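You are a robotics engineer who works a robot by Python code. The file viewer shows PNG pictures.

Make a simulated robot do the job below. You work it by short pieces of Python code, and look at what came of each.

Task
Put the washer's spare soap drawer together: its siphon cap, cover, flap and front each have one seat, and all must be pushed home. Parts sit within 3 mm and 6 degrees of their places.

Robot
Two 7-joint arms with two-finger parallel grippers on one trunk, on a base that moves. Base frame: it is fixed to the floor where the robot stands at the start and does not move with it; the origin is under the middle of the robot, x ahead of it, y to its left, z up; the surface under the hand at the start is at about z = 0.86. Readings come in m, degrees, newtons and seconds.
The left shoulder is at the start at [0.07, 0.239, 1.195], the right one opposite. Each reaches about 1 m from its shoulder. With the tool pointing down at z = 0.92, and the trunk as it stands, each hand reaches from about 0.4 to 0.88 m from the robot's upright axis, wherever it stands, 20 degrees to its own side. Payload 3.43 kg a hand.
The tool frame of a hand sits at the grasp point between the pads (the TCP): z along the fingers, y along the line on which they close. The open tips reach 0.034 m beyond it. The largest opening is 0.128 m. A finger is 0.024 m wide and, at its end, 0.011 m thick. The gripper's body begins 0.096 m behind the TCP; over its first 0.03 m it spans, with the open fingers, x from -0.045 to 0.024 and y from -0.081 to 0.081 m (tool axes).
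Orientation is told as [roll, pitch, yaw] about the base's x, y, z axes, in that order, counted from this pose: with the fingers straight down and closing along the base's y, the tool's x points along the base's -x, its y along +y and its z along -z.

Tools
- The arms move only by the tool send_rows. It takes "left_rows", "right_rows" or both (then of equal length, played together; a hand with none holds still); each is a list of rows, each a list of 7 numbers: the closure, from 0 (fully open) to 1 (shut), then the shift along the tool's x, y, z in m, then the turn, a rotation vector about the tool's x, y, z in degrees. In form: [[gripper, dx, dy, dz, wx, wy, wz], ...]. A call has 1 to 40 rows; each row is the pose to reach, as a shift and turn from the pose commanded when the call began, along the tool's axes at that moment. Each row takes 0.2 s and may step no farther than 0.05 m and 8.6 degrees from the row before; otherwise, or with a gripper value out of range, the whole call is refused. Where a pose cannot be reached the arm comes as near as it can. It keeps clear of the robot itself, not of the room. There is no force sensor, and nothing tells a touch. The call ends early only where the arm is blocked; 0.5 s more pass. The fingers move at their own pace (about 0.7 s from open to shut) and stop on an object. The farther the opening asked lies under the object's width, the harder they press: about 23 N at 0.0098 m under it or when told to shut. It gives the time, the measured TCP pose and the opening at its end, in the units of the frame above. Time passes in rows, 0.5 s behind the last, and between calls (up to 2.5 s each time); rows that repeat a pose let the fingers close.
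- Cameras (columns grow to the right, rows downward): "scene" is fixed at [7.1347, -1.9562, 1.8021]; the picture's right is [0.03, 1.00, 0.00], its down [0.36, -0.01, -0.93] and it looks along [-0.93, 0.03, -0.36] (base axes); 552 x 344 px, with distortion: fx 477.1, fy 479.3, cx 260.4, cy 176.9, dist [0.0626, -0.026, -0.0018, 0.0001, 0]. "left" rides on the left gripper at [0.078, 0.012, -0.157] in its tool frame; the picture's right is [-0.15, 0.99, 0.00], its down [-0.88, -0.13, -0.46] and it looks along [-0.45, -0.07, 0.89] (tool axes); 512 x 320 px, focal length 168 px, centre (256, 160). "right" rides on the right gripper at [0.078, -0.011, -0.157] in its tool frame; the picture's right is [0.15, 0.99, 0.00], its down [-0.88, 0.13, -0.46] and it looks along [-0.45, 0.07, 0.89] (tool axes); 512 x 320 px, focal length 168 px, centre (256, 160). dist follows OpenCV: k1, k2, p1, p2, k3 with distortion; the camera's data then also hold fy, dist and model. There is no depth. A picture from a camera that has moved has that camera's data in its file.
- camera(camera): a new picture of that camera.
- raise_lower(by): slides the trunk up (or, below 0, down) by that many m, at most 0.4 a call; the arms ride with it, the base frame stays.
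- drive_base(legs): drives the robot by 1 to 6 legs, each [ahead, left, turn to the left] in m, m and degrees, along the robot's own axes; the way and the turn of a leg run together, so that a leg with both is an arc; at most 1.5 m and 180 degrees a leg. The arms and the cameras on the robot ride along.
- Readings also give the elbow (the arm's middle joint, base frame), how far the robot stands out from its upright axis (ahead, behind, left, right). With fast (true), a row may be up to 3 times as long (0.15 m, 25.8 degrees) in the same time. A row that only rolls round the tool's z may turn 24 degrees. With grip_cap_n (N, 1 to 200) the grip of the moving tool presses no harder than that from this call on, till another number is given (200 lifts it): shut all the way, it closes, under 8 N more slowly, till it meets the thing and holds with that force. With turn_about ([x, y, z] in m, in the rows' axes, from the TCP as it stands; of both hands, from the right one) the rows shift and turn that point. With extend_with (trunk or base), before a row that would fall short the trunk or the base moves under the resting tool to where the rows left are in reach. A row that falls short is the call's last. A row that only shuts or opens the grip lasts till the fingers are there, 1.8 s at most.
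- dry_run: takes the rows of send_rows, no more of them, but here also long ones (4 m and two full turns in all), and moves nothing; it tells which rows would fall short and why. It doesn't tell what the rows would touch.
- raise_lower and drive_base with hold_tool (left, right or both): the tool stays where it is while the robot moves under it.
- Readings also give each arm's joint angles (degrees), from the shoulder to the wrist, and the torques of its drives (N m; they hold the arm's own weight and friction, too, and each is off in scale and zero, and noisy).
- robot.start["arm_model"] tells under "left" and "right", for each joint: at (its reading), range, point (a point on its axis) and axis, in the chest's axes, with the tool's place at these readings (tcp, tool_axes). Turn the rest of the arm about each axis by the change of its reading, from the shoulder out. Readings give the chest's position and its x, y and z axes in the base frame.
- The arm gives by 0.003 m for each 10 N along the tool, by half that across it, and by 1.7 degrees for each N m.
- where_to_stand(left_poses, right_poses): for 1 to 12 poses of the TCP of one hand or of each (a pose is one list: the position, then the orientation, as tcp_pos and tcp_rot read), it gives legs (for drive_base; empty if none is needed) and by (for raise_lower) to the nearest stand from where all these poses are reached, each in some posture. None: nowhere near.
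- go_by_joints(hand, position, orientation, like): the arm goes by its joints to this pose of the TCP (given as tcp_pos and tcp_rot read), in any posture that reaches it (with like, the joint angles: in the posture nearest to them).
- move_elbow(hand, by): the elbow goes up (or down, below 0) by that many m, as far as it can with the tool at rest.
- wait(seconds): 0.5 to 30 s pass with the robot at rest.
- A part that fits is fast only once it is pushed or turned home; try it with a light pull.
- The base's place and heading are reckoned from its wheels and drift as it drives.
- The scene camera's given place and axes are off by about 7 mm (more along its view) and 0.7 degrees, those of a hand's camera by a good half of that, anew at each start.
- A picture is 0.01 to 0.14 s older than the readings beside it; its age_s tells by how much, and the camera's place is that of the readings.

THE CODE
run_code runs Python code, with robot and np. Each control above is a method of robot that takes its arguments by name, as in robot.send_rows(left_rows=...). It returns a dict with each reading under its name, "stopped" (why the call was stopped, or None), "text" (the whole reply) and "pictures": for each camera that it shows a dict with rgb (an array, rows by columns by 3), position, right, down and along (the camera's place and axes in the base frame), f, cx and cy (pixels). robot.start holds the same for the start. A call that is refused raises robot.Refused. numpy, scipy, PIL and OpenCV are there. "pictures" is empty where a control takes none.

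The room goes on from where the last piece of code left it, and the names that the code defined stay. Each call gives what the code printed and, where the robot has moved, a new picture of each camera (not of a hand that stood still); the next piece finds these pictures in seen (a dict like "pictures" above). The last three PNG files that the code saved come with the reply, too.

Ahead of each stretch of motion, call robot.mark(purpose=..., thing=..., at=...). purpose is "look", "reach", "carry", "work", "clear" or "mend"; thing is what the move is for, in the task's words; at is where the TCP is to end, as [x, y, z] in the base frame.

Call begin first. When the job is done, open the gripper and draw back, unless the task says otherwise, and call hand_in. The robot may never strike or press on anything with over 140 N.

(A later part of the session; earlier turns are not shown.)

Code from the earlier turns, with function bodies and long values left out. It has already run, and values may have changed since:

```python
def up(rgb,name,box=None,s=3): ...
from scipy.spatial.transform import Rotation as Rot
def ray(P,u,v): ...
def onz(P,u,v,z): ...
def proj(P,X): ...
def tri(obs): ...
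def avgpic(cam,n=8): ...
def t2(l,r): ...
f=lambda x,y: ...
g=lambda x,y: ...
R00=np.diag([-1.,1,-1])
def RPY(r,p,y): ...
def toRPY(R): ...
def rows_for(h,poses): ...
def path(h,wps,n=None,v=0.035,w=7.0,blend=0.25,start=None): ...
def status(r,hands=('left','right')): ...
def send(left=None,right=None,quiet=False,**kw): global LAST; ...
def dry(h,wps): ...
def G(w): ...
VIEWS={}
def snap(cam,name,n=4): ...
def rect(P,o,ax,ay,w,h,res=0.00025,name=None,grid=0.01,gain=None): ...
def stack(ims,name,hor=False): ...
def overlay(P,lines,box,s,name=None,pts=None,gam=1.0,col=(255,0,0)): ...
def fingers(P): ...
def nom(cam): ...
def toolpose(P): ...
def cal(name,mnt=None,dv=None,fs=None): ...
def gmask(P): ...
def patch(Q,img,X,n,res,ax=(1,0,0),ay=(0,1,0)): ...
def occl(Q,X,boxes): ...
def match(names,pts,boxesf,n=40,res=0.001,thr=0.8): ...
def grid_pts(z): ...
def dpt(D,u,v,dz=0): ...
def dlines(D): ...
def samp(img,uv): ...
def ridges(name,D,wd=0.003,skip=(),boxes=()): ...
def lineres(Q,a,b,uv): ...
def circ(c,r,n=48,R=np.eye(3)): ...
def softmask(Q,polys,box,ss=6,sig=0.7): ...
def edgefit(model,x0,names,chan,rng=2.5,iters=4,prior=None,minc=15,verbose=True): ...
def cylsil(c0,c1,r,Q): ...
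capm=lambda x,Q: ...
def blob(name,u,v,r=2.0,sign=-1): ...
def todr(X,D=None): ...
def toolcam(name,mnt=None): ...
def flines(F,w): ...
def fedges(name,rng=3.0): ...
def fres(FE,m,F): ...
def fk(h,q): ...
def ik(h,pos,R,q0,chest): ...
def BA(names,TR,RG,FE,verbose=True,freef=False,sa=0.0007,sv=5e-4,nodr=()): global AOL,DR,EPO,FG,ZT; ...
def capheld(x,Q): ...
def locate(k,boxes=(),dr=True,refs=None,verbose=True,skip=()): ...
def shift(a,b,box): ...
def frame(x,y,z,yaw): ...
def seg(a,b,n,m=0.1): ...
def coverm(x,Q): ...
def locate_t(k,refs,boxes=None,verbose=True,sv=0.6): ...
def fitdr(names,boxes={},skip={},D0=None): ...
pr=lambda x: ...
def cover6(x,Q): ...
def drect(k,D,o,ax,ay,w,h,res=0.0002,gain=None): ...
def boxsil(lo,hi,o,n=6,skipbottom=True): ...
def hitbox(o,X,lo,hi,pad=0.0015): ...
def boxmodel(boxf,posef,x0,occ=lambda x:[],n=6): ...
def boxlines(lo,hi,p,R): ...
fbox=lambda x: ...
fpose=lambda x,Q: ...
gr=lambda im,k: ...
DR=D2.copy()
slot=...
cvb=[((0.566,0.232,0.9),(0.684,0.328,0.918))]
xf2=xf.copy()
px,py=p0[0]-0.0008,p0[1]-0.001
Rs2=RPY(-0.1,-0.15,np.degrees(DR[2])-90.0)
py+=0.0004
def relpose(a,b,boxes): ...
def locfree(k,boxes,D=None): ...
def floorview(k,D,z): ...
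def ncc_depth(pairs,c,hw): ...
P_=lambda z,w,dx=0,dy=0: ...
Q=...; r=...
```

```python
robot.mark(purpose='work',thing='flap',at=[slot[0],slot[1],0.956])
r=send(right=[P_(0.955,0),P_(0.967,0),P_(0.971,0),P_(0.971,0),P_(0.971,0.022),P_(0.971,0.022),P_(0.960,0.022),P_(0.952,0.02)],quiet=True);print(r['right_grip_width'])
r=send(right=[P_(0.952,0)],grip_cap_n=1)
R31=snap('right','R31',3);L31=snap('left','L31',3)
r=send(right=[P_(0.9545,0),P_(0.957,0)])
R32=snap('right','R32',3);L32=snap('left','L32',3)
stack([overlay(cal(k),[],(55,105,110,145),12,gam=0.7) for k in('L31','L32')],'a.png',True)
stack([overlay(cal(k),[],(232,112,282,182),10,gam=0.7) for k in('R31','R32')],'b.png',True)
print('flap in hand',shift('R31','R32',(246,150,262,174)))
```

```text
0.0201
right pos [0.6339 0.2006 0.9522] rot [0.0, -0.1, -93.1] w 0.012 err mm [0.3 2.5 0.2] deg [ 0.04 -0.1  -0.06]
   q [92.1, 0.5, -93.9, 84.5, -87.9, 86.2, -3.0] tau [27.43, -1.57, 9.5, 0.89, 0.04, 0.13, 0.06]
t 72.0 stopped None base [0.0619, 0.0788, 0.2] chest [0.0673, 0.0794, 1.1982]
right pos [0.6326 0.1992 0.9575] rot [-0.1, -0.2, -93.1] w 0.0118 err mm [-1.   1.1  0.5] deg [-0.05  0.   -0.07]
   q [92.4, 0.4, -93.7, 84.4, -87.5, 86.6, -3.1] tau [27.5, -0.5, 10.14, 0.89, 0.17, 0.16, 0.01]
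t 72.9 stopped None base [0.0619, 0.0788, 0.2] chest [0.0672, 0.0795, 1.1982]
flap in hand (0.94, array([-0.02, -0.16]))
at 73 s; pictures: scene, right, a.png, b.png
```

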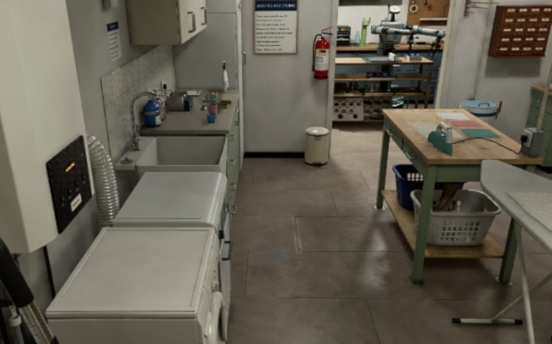

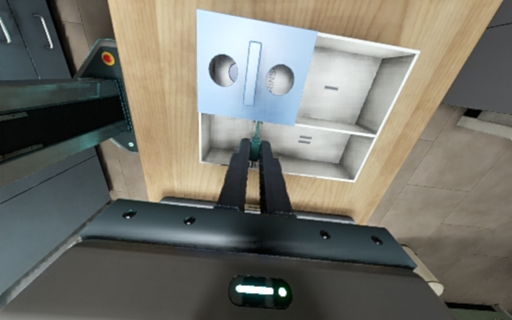

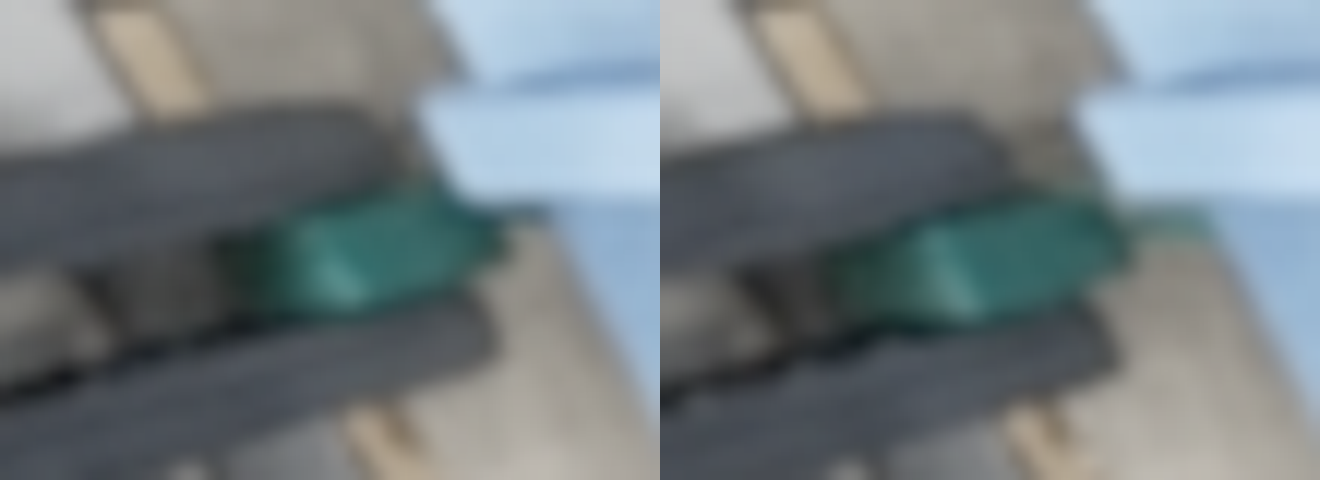

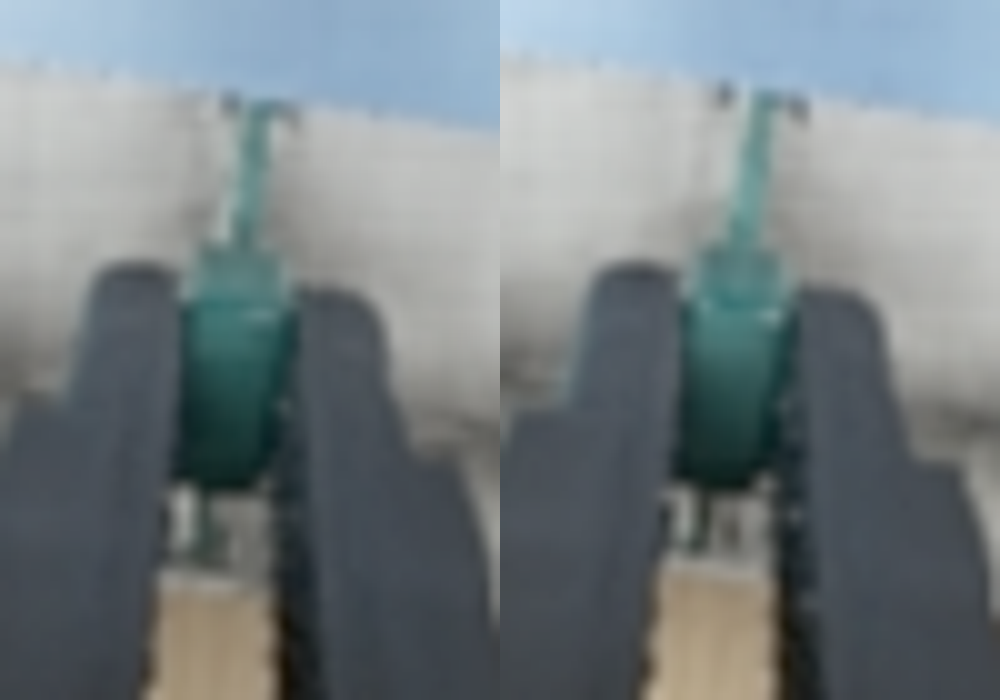

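```python
y0=np.degrees(DR[2])-90
for sg in(-1,1):
    wp=[((px,py,1.014),RPY(0,0,y0),1)]+[((px,py,1.014),RPY(0,0,y0+sg*a),1) for a in(60,120,170,180)]+[((px,py,0.94),RPY(0,0,y0+sg*180),1)]
    dry('right',wp)
```

```text
every row is in reach
every row is in reach
at 73 s; pictures: scene
```

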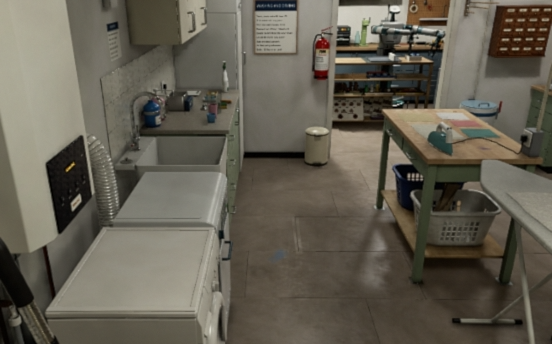

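```python
robot.mark(purpose='mend',thing='flap',at=[slot[0],slot[1],1.012])
R33=VIEWS['R32']
up_=[P_(0.957,0)]+[P_(z,0) for z in(0.963,0.977,0.993,1.006,1.013,1.014)]
angs=[8,24,45,68,91,114,137,158,173,179.9]
rot_=[(np.array([px,py,1.014]),RPY(0,0,y0-a),1) for a in angs]
r=send(right=up_+rot_,grip_cap_n=200);status(r,['left'])
R34=snap('right','R34');L34=snap('left','L34')
up(R34['rgb'],'r.png',(120,50,360,220),5)
up(L34['rgb'],'l.png',(0,40,200,220),6)
```

```text
right pos [0.634  0.1991 1.0136] rot [0.1, -0.2, 87.4] w 0.011 err mm [ 0.4  1.  -0.4] deg [0.2  0.09 0.34]
   q [108.2, -1.1, -107.0, 84.0, -69.6, 75.2, 172.5] tau [26.32, 1.32, 9.29, -1.92, 0.05, 0.23, 0.04]
t 76.9 stopped None base [0.0619, 0.0788, 0.2] chest [0.0656, 0.0782, 1.2017]
left pos [0.6818 0.4726 0.9272] rot [-20.1, 0.1, 0.1] w 0.0445 err mm [1.5 0.  0. ] deg [-0.1  0.1  0.1]
   q [76.7, 61.0, -77.7, 88.8, -78.6, 81.4, -154.1] tau [29.87, 5.81, 10.07, -2.79, 0.14, 0.01, 0.26]
t 76.9 stopped None base [0.0619, 0.0788, 0.2] chest [0.0656, 0.0782, 1.2017]
at 77 s; pictures: scene, right, r.png, l.png
```

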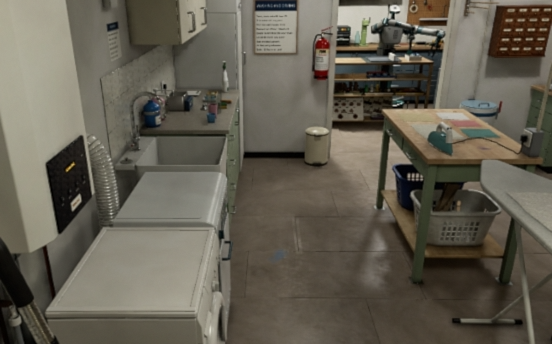

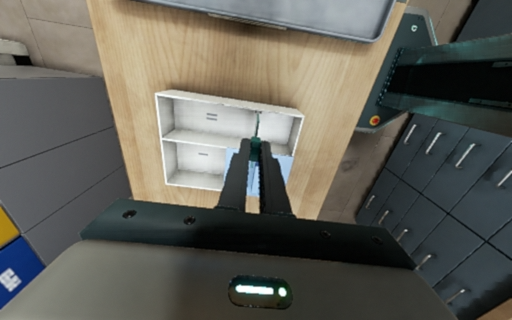

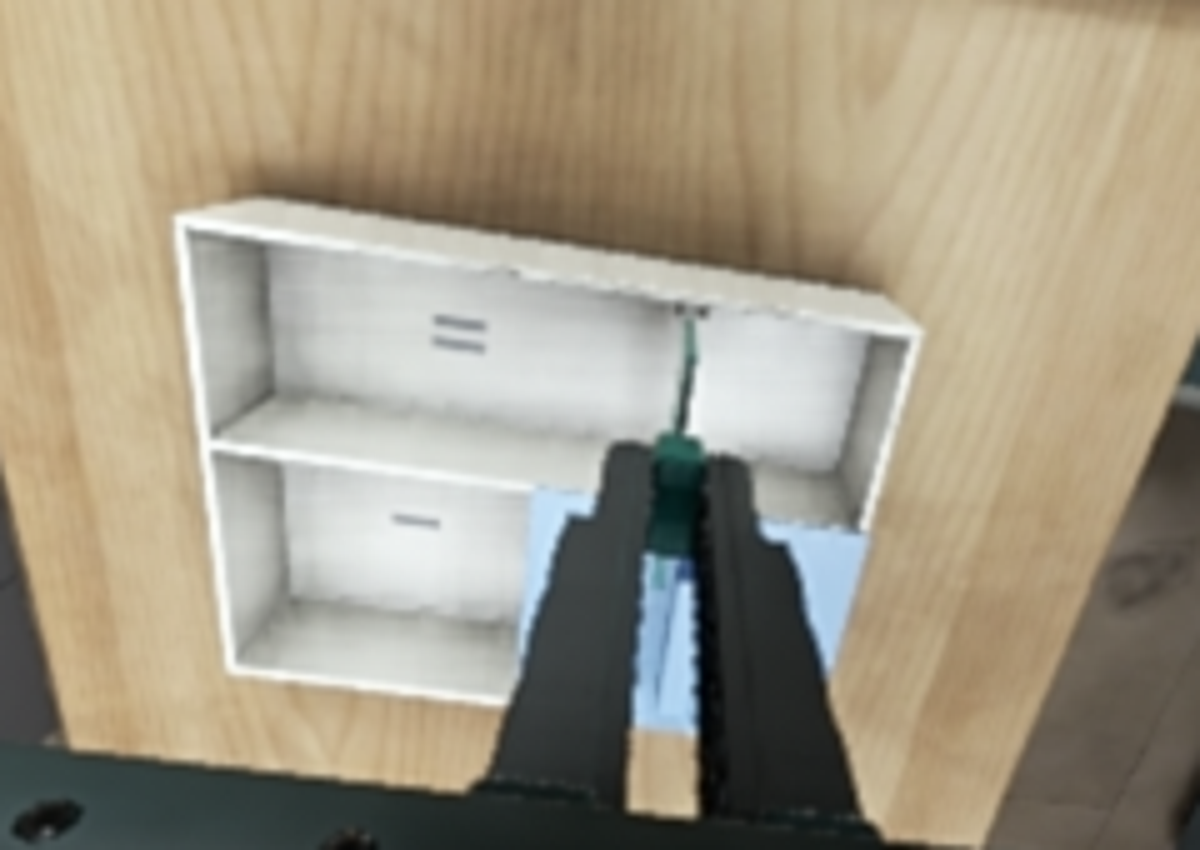

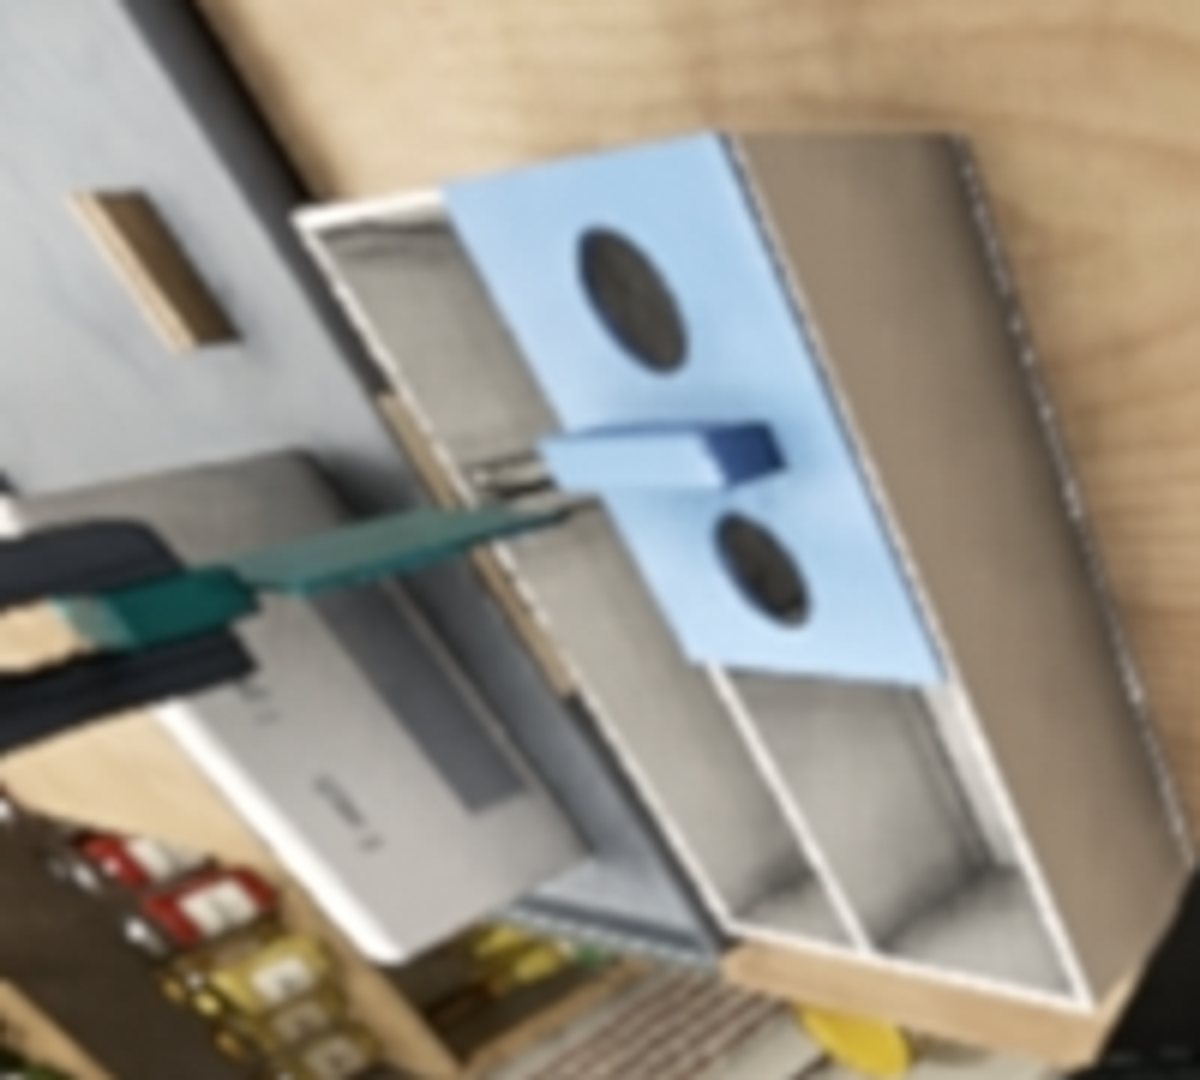

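```python
locate_t('L34',['L0','L1','L3','R4']);locate_t('R34',['L0','L1','R3','R4','R17'])
D3=fitdr(['L34','R34'],boxes={'L34':cvb+[((0.62,0.16,0.92),(0.65,0.24,1.1))],'R34':cvb})
Q=locfree('R34',cvb,D3);print('hand in drawer',todr(Q['tcp'],D3)*1e3,toRPY(Q['R']))
Q32=locfree('R31',cvb,D3);print('hand in drawer at the grasp',todr(Q32['tcp'],D3)*1e3,toRPY(Q32['R']))
T=toolcam('R34');T['rgbf']=255*(T['rgbf']/255)**0.7
stack([rect(T,(-0.045,-0.025,z),(0,1,0),(1,0,0),0.05,0.09,res=0.0001,grid=0.005) for z in(0.0195,0.0395,0.086)],'b.png',True)
ft2=np.array([0.0,0,0.0195])
top=Q['tcp']+Q['R']@ft2;bot=Q['tcp']+Q['R']@(ft2+[0,0,0.0695]);print(todr(top,D3)*1e3,todr(bot,D3)*1e3)
xf2[8]=0.020
ls=sum([boxlines(*b,top,Q['R']@R00) for b in fbox(xf2)],[])+list(dlines(D3).values())
stack([overlay(Q,ls,(225,95,295,180),10,gam=0.7),overlay(cal('L34'),ls,(15,95,100,180),10,gam=0.7)],'a.png',True)
```

```text
L34 n 18 dv [-0.89  1.5   0.47  0.18 -0.05 -0.07] tcp [0.6804 0.4734 0.9276] [-20.07   0.17   0.11]
R34 n 40 dv [ 0.27  0.59  0.12 -0.66 -0.29  1.19] tcp [0.634  0.1996 1.0134] [ 0.08 -0.09 87.38]
['L34', 'R34'] drawer [675.56 241.95] -2.71 rms 0.5 83
hand in drawer [-39.66439374 -44.0891743   98.68805834] [ 0.0118308   0.05117995 87.37273208]
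hand in drawer at the grasp [-39.5857598  -44.72911681  37.50364209] [  0.14129301   0.04161695 -92.80912368]
[-39.66839423 -44.10659883  79.18806654] [-39.6826524  -44.16870164   9.68809575]
at 77 s; pictures: b.png, a.png
```

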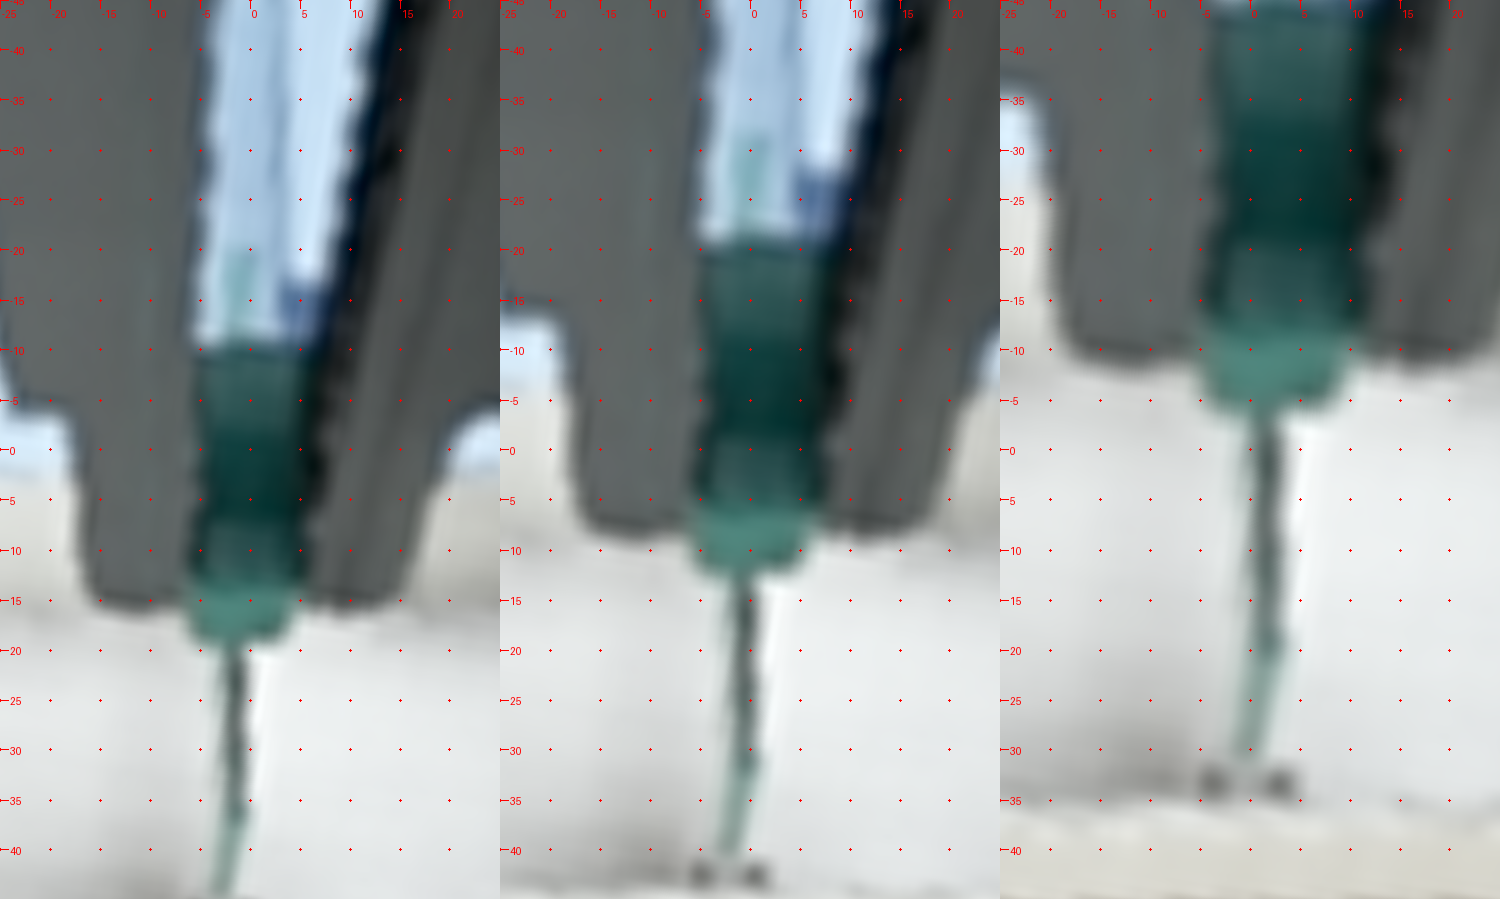

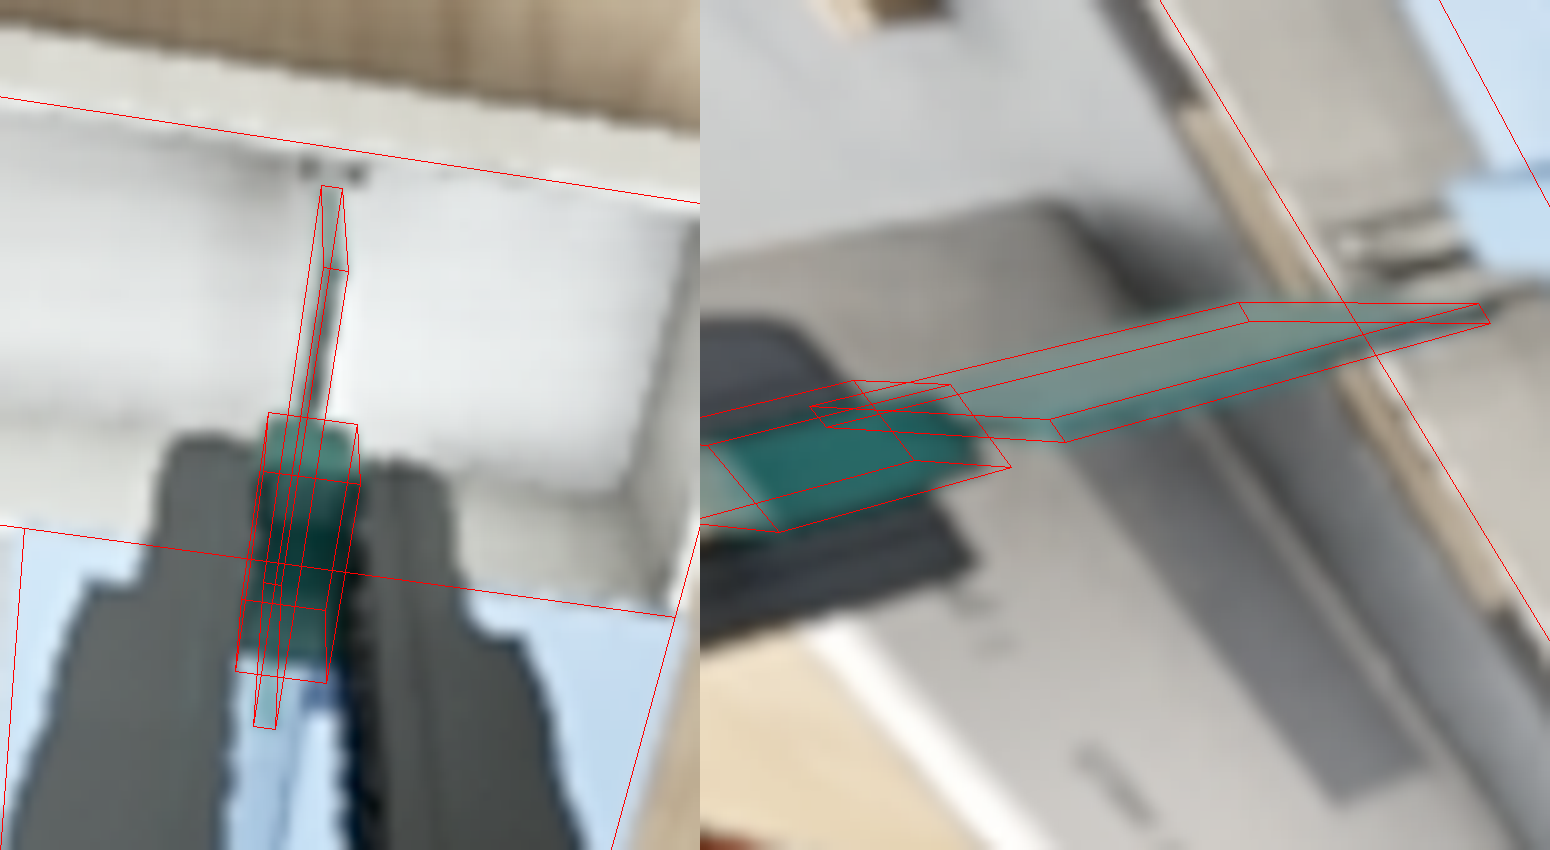

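```python
DR=D3.copy()
px2,py2=px-0.0003,py-0.0004;Rs3=RPY(0,0,y0-179.9)
P2=lambda z,w:(np.array([px2,py2,z]),Rs3,G(w))
r=send(right=[P2(z,0) for z in(1.011,1.007,1.002,0.996,0.989,0.980)])
if abs(r['right_tcp_pos'][2]-0.980)<0.002:
    r=send(right=[P2(z,0) for z in(0.972,0.963,0.956,0.951,0.946,0.942,0.940,0.940)])
    R35=snap('right','R35',3);L35=snap('left','L35',3)
    Q=locfree('R35',cvb);print('flap bottom',todr(Q['tcp']+Q['R']@(ft2+[0,0,0.0695]))*1e3,shift('R34','R35',(246,146,262,170)))
    stack([overlay(Q,[],(215,95,305,185),8,gam=0.7),overlay(cal('L35'),[],(30,85,120,175),8,gam=0.7)],'a.png',True)
```

```text
right pos [0.633  0.199  0.9812] rot [0.1, -0.1, 87.4] w 0.011 err mm [-0.3  1.3  1.2] deg [0.1  0.1  0.34]
   q [107.1, -2.0, -110.9, 84.6, -70.0, 70.9, 172.8] tau [26.91, 1.24, 8.47, -1.85, 0.09, 0.19, 0.05]
t 78.6 stopped None base [0.0619, 0.0788, 0.2] chest [0.0649, 0.0791, 1.2022]
right pos [0.631  0.2004 0.9517] rot [-0.4, -0.3, 87.4] w 0.011 err mm [-2.3  2.7 11.7] deg [ 0.28 -0.41  0.33]
   q [106.3, -3.3, -114.8, 84.4, -70.2, 66.7, 172.8] tau [13.45, -0.35, -0.93, 1.44, 0.05, 0.34, 0.06]
t 80.4 stopped None base [0.0619, 0.0788, 0.2] chest [0.0637, 0.0793, 1.2038]
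flap bottom [-40.2094425  -42.8335983  -51.87873523] (0.91, array([-0.19,  0.79]))
at 80 s; pictures: scene, right, a.png
```

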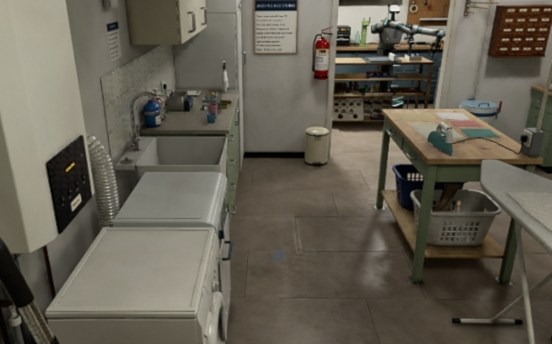

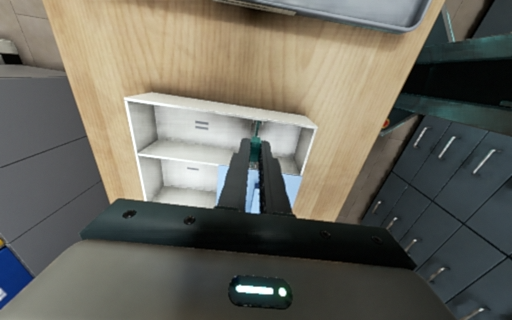

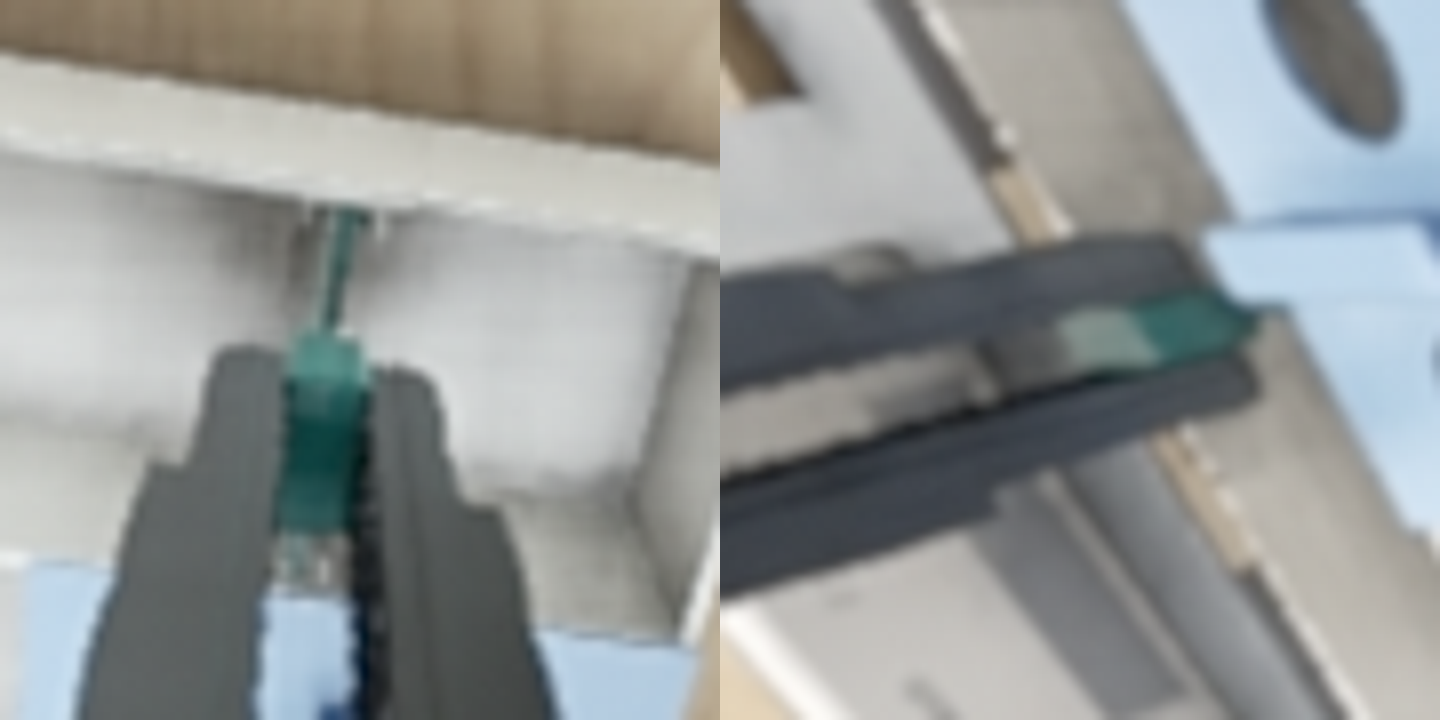

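```python
robot.mark(purpose='work',thing='flap',at=[slot[0],slot[1],0.956])
r=send(right=[P2(0.946,0),P2(0.9512,0)],quiet=True)
R36=snap('right','R36',3);L36=snap('left','L36',3)
r=send(right=[P2(z,0) for z in(0.9512,0.9512,0.9512,0.954,0.9565)],grip_cap_n=1)
R37=snap('right','R37',3);L37=snap('left','L37',3)
for k in('R36','R37'):
    Q=locfree(k,cvb);print(k,todr(Q['tcp']+Q['R']@(ft2+[0,0,0.0695]))*1e3)
stack([overlay(cal(k),[],(55,105,110,145),12,gam=0.7) for k in('L36','L37')],'a.png',True)
stack([overlay(cal(k),[],(232,112,282,182),10,gam=0.7) for k in('R36','R37')],'b.png',True)
print('flap in hand',shift('R36','R37',(246,146,262,170)))
```

```text
right pos [0.6322 0.1985 0.9561] rot [0.2, 0.2, 86.9] w 0.0121 err mm [-1.1  0.8 -0.4] deg [-0.19  0.21 -0.17]
   q [106.7, -3.3, -114.5, 84.4, -69.4, 67.6, 172.9] tau [26.86, 1.8, 8.6, -2.17, 0.14, 0.35, -0.02]
t 82.4 stopped None base [0.0619, 0.0788, 0.2] chest [0.0666, 0.0801, 1.204]
R36 [-40.14733316 -43.13485833 -51.43409929]
R37 [-40.76034801 -44.53167252 -47.50043406]
flap in hand (0.93, array([ 0.03, -0.64]))
at 82 s; pictures: scene, right, a.png, b.png
```

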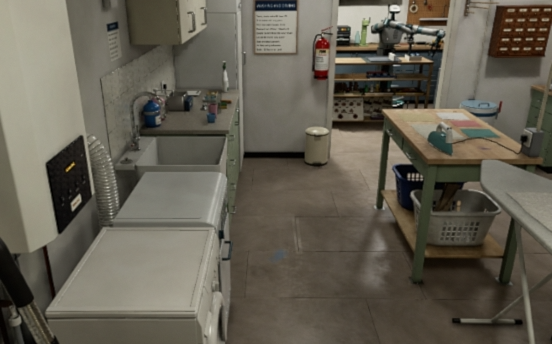

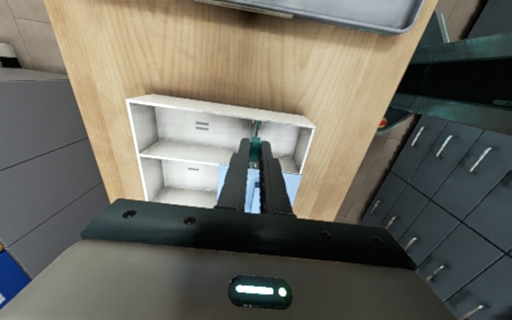

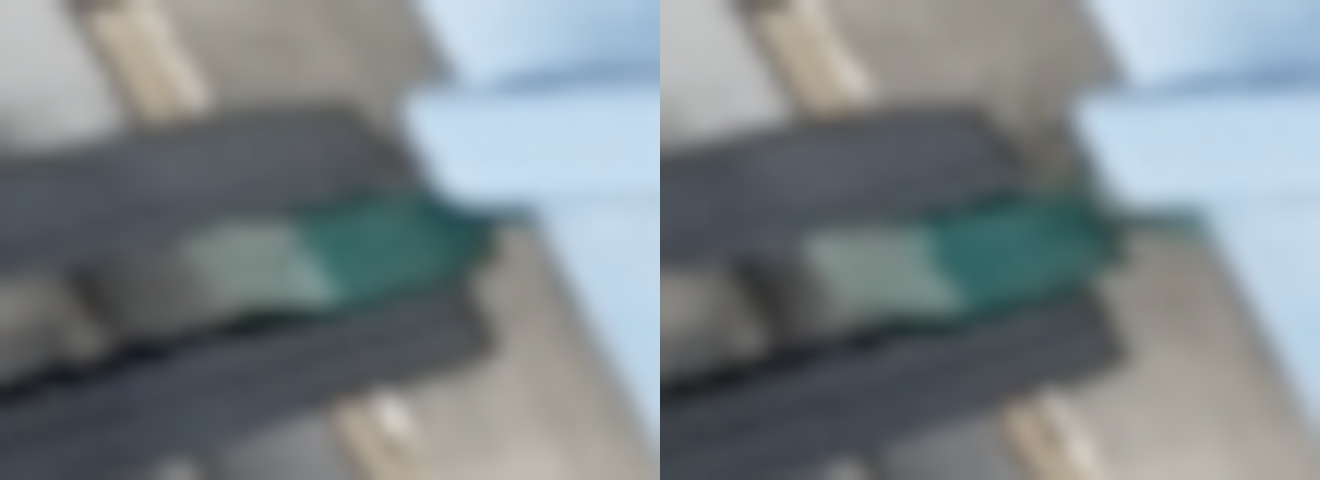

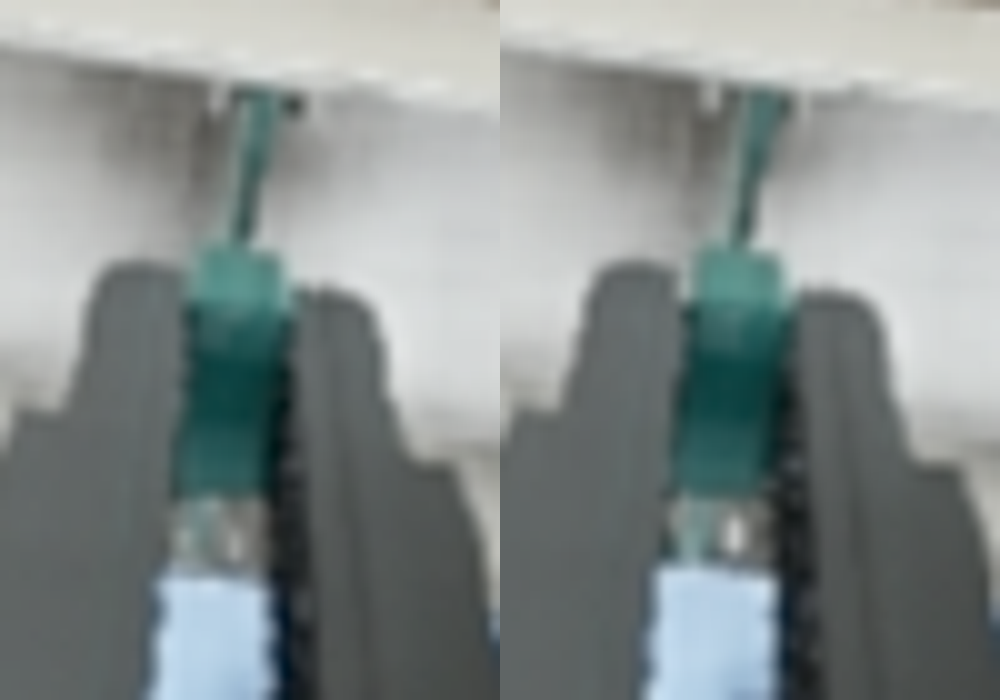

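```python
robot.mark(purpose='work',thing='flap',at=[slot[0],slot[1],0.952])
r=send(right=[P2(z,0) for z in(0.9565,0.953,0.948,0.944,0.9405,0.9405)],grip_cap_n=200)
R38=snap('right','R38',3);L38=snap('left','L38',3)
Q=locfree('R38',cvb);print(todr(Q['tcp']+Q['R']@(ft2+[0,0,0.0695]))*1e3)
# front: origin at the top centre; local +y is its face
frbox=lambda x:[((-x[4],-x[5],-x[6]),(x[4],x[5],0))]
frpose=lambda x,Q:(np.array(x[:3]),Rot.from_euler('z',x[3]).as_matrix())
xr=np.array([0.7115,-0.047,0.940,np.radians(1.7),0.094,0.011,0.075])
ims=[]
for k in['R3','R11','R12','R4','R5','L0']:
    Q=cal(k);uv=proj(Q,np.vstack(boxlines(*frbox(xr)[0],*frpose(xr,Q))));c=((uv.min(0)+uv.max(0))/2).astype(int)
    ims.append(overlay(Q,boxlines(*frbox(xr)[0],*frpose(xr,Q)),(c[0]-83,c[1]-83,c[0]+83,c[1]+83),3,gam=1.0))
stack(ims[:3],'a.png',True);stack(ims[3:],'b.png',True)
```

```text
right pos [0.6332 0.1989 0.9517] rot [0.1, 0.2, 86.8] w 0.011 err mm [-0.1  1.2 11.2] deg [-0.19  0.11 -0.27]
   q [106.1, -3.6, -114.8, 83.7, -69.7, 67.5, 172.7] tau [14.27, -1.59, 1.06, 0.15, -0.04, -0.29, -0.01]
t 83.7 stopped None base [0.0619, 0.0788, 0.2] chest [0.0633, 0.0799, 1.2029]
[-40.28386248 -44.42289699 -51.7868348 ]
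at 84 s; pictures: scene, right, a.png, b.png
```

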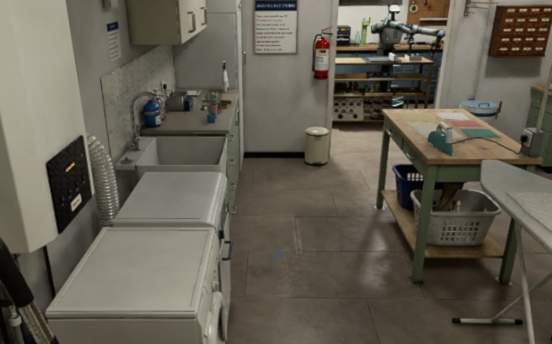

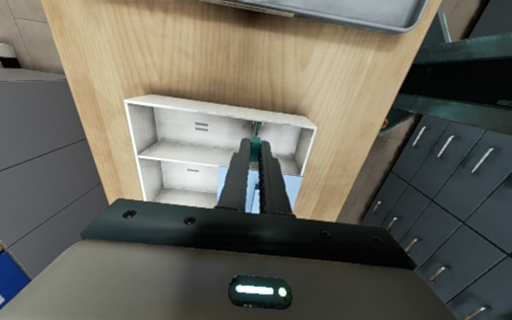

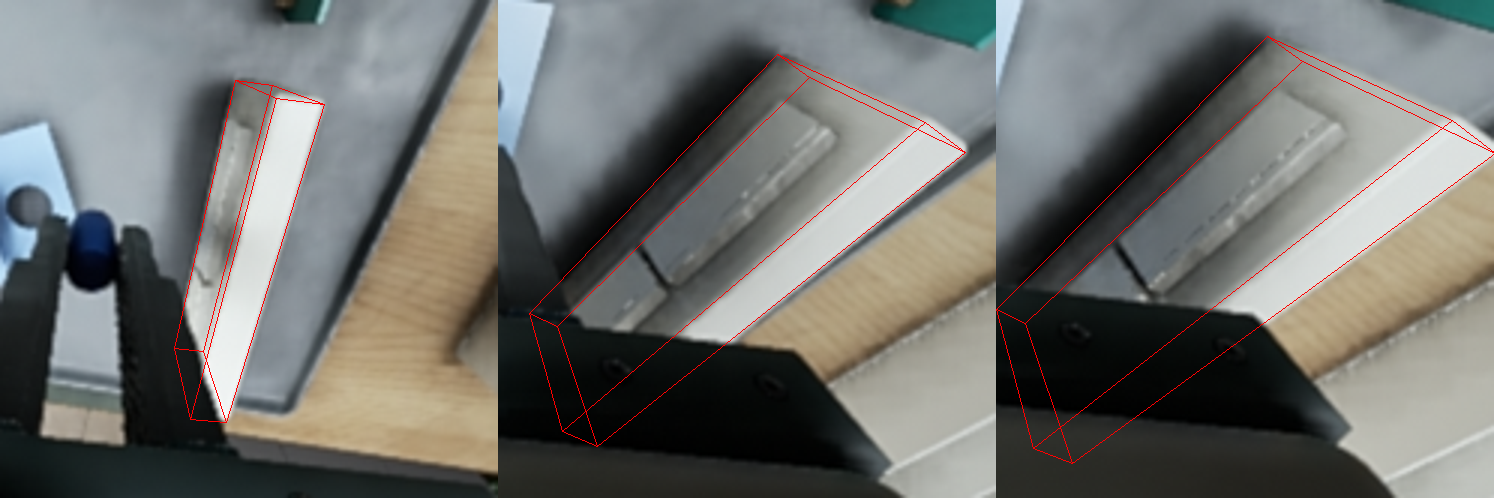

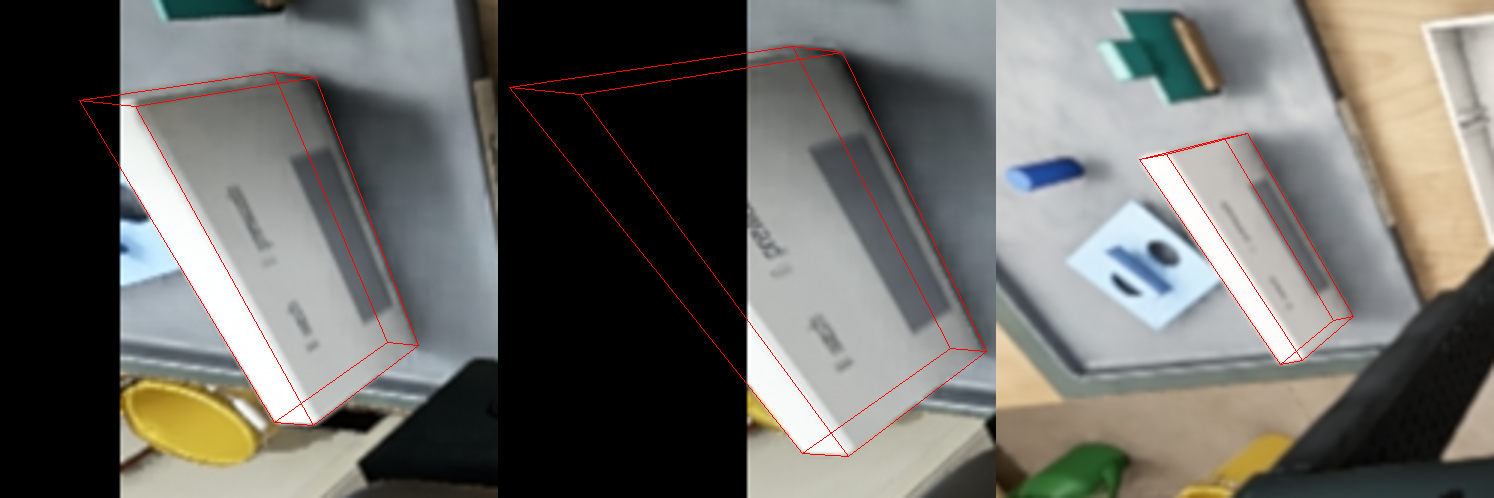

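```python
for k in('R0','R1','R2','R3','R4','R5','R11','R12','L0','L1','L3'): VIEWS[k]['usemask']=True
lum=lambda im,k:im.mean(2)
xr=edgefit(boxmodel(frbox,frpose,xr,n=10),xr,['R0','R1','R2','R3','R4','R5','R11','R12','L0','L1','L3'],lum,rng=2.5,minc=10,prior=lambda x:np.r_[(x[6]-0.075)/0.001,(x[5]-0.0105)/0.0003])
print((xr*1e3).round(2),np.degrees(xr[3]))
Df=np.r_[xr[0],xr[1],xr[3],xr[2]]
def frect(k,yoff,res=0.00016,x0=-0.1,w=0.2):
    c,s=np.cos(Df[2]),np.sin(Df[2]);M=np.array([[c,-s,0],[s,c,0],[0,0,1]])
    Q=dict(cal(k));Q['position']=M.T@(Q['position']-[Df[0],Df[1],Df[3]])
    for n in('right','down','along'): Q[n]=M.T@Q[n]
    return rect(Q,(x0,yoff,0.0),(1,0,0),(0,0,-1),w,0.075,res=res,grid=0.005,gain=(20,220))
stack([frect(k,-0.020) for k in('R11','R12','R1')],'a.png')
up(VIEWS['R11']['rgb'],'b.png',(305,135,410,225),12)
up(VIEWS['R2']['rgb'],'c.png',(330,150,430,230),12)
```

```text
[('R0', 24, -0.32, 0.61), ('R1', 15, -0.17, 0.14), ('R2', 13, -0.25, 0.23), ('R3', 19, -0.59, 0.86), ('R4', 31, 0.05, 0.31), ('R5', 17, 0.11, 0.27), ('R11', 17, 0.22, 0.14), ('R12', 21, 0.23, 0.38), ('L0', 26, -0.02, 0.42), ('L1', 32, 0.36, 0.55), ('L3', 38, -0.03, 0.44)]
[710.16 -46.53 940.33  37.7   94.32  10.94  75.01] 2.15985225301378
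at 84 s; pictures: a.png, b.png, c.png
```

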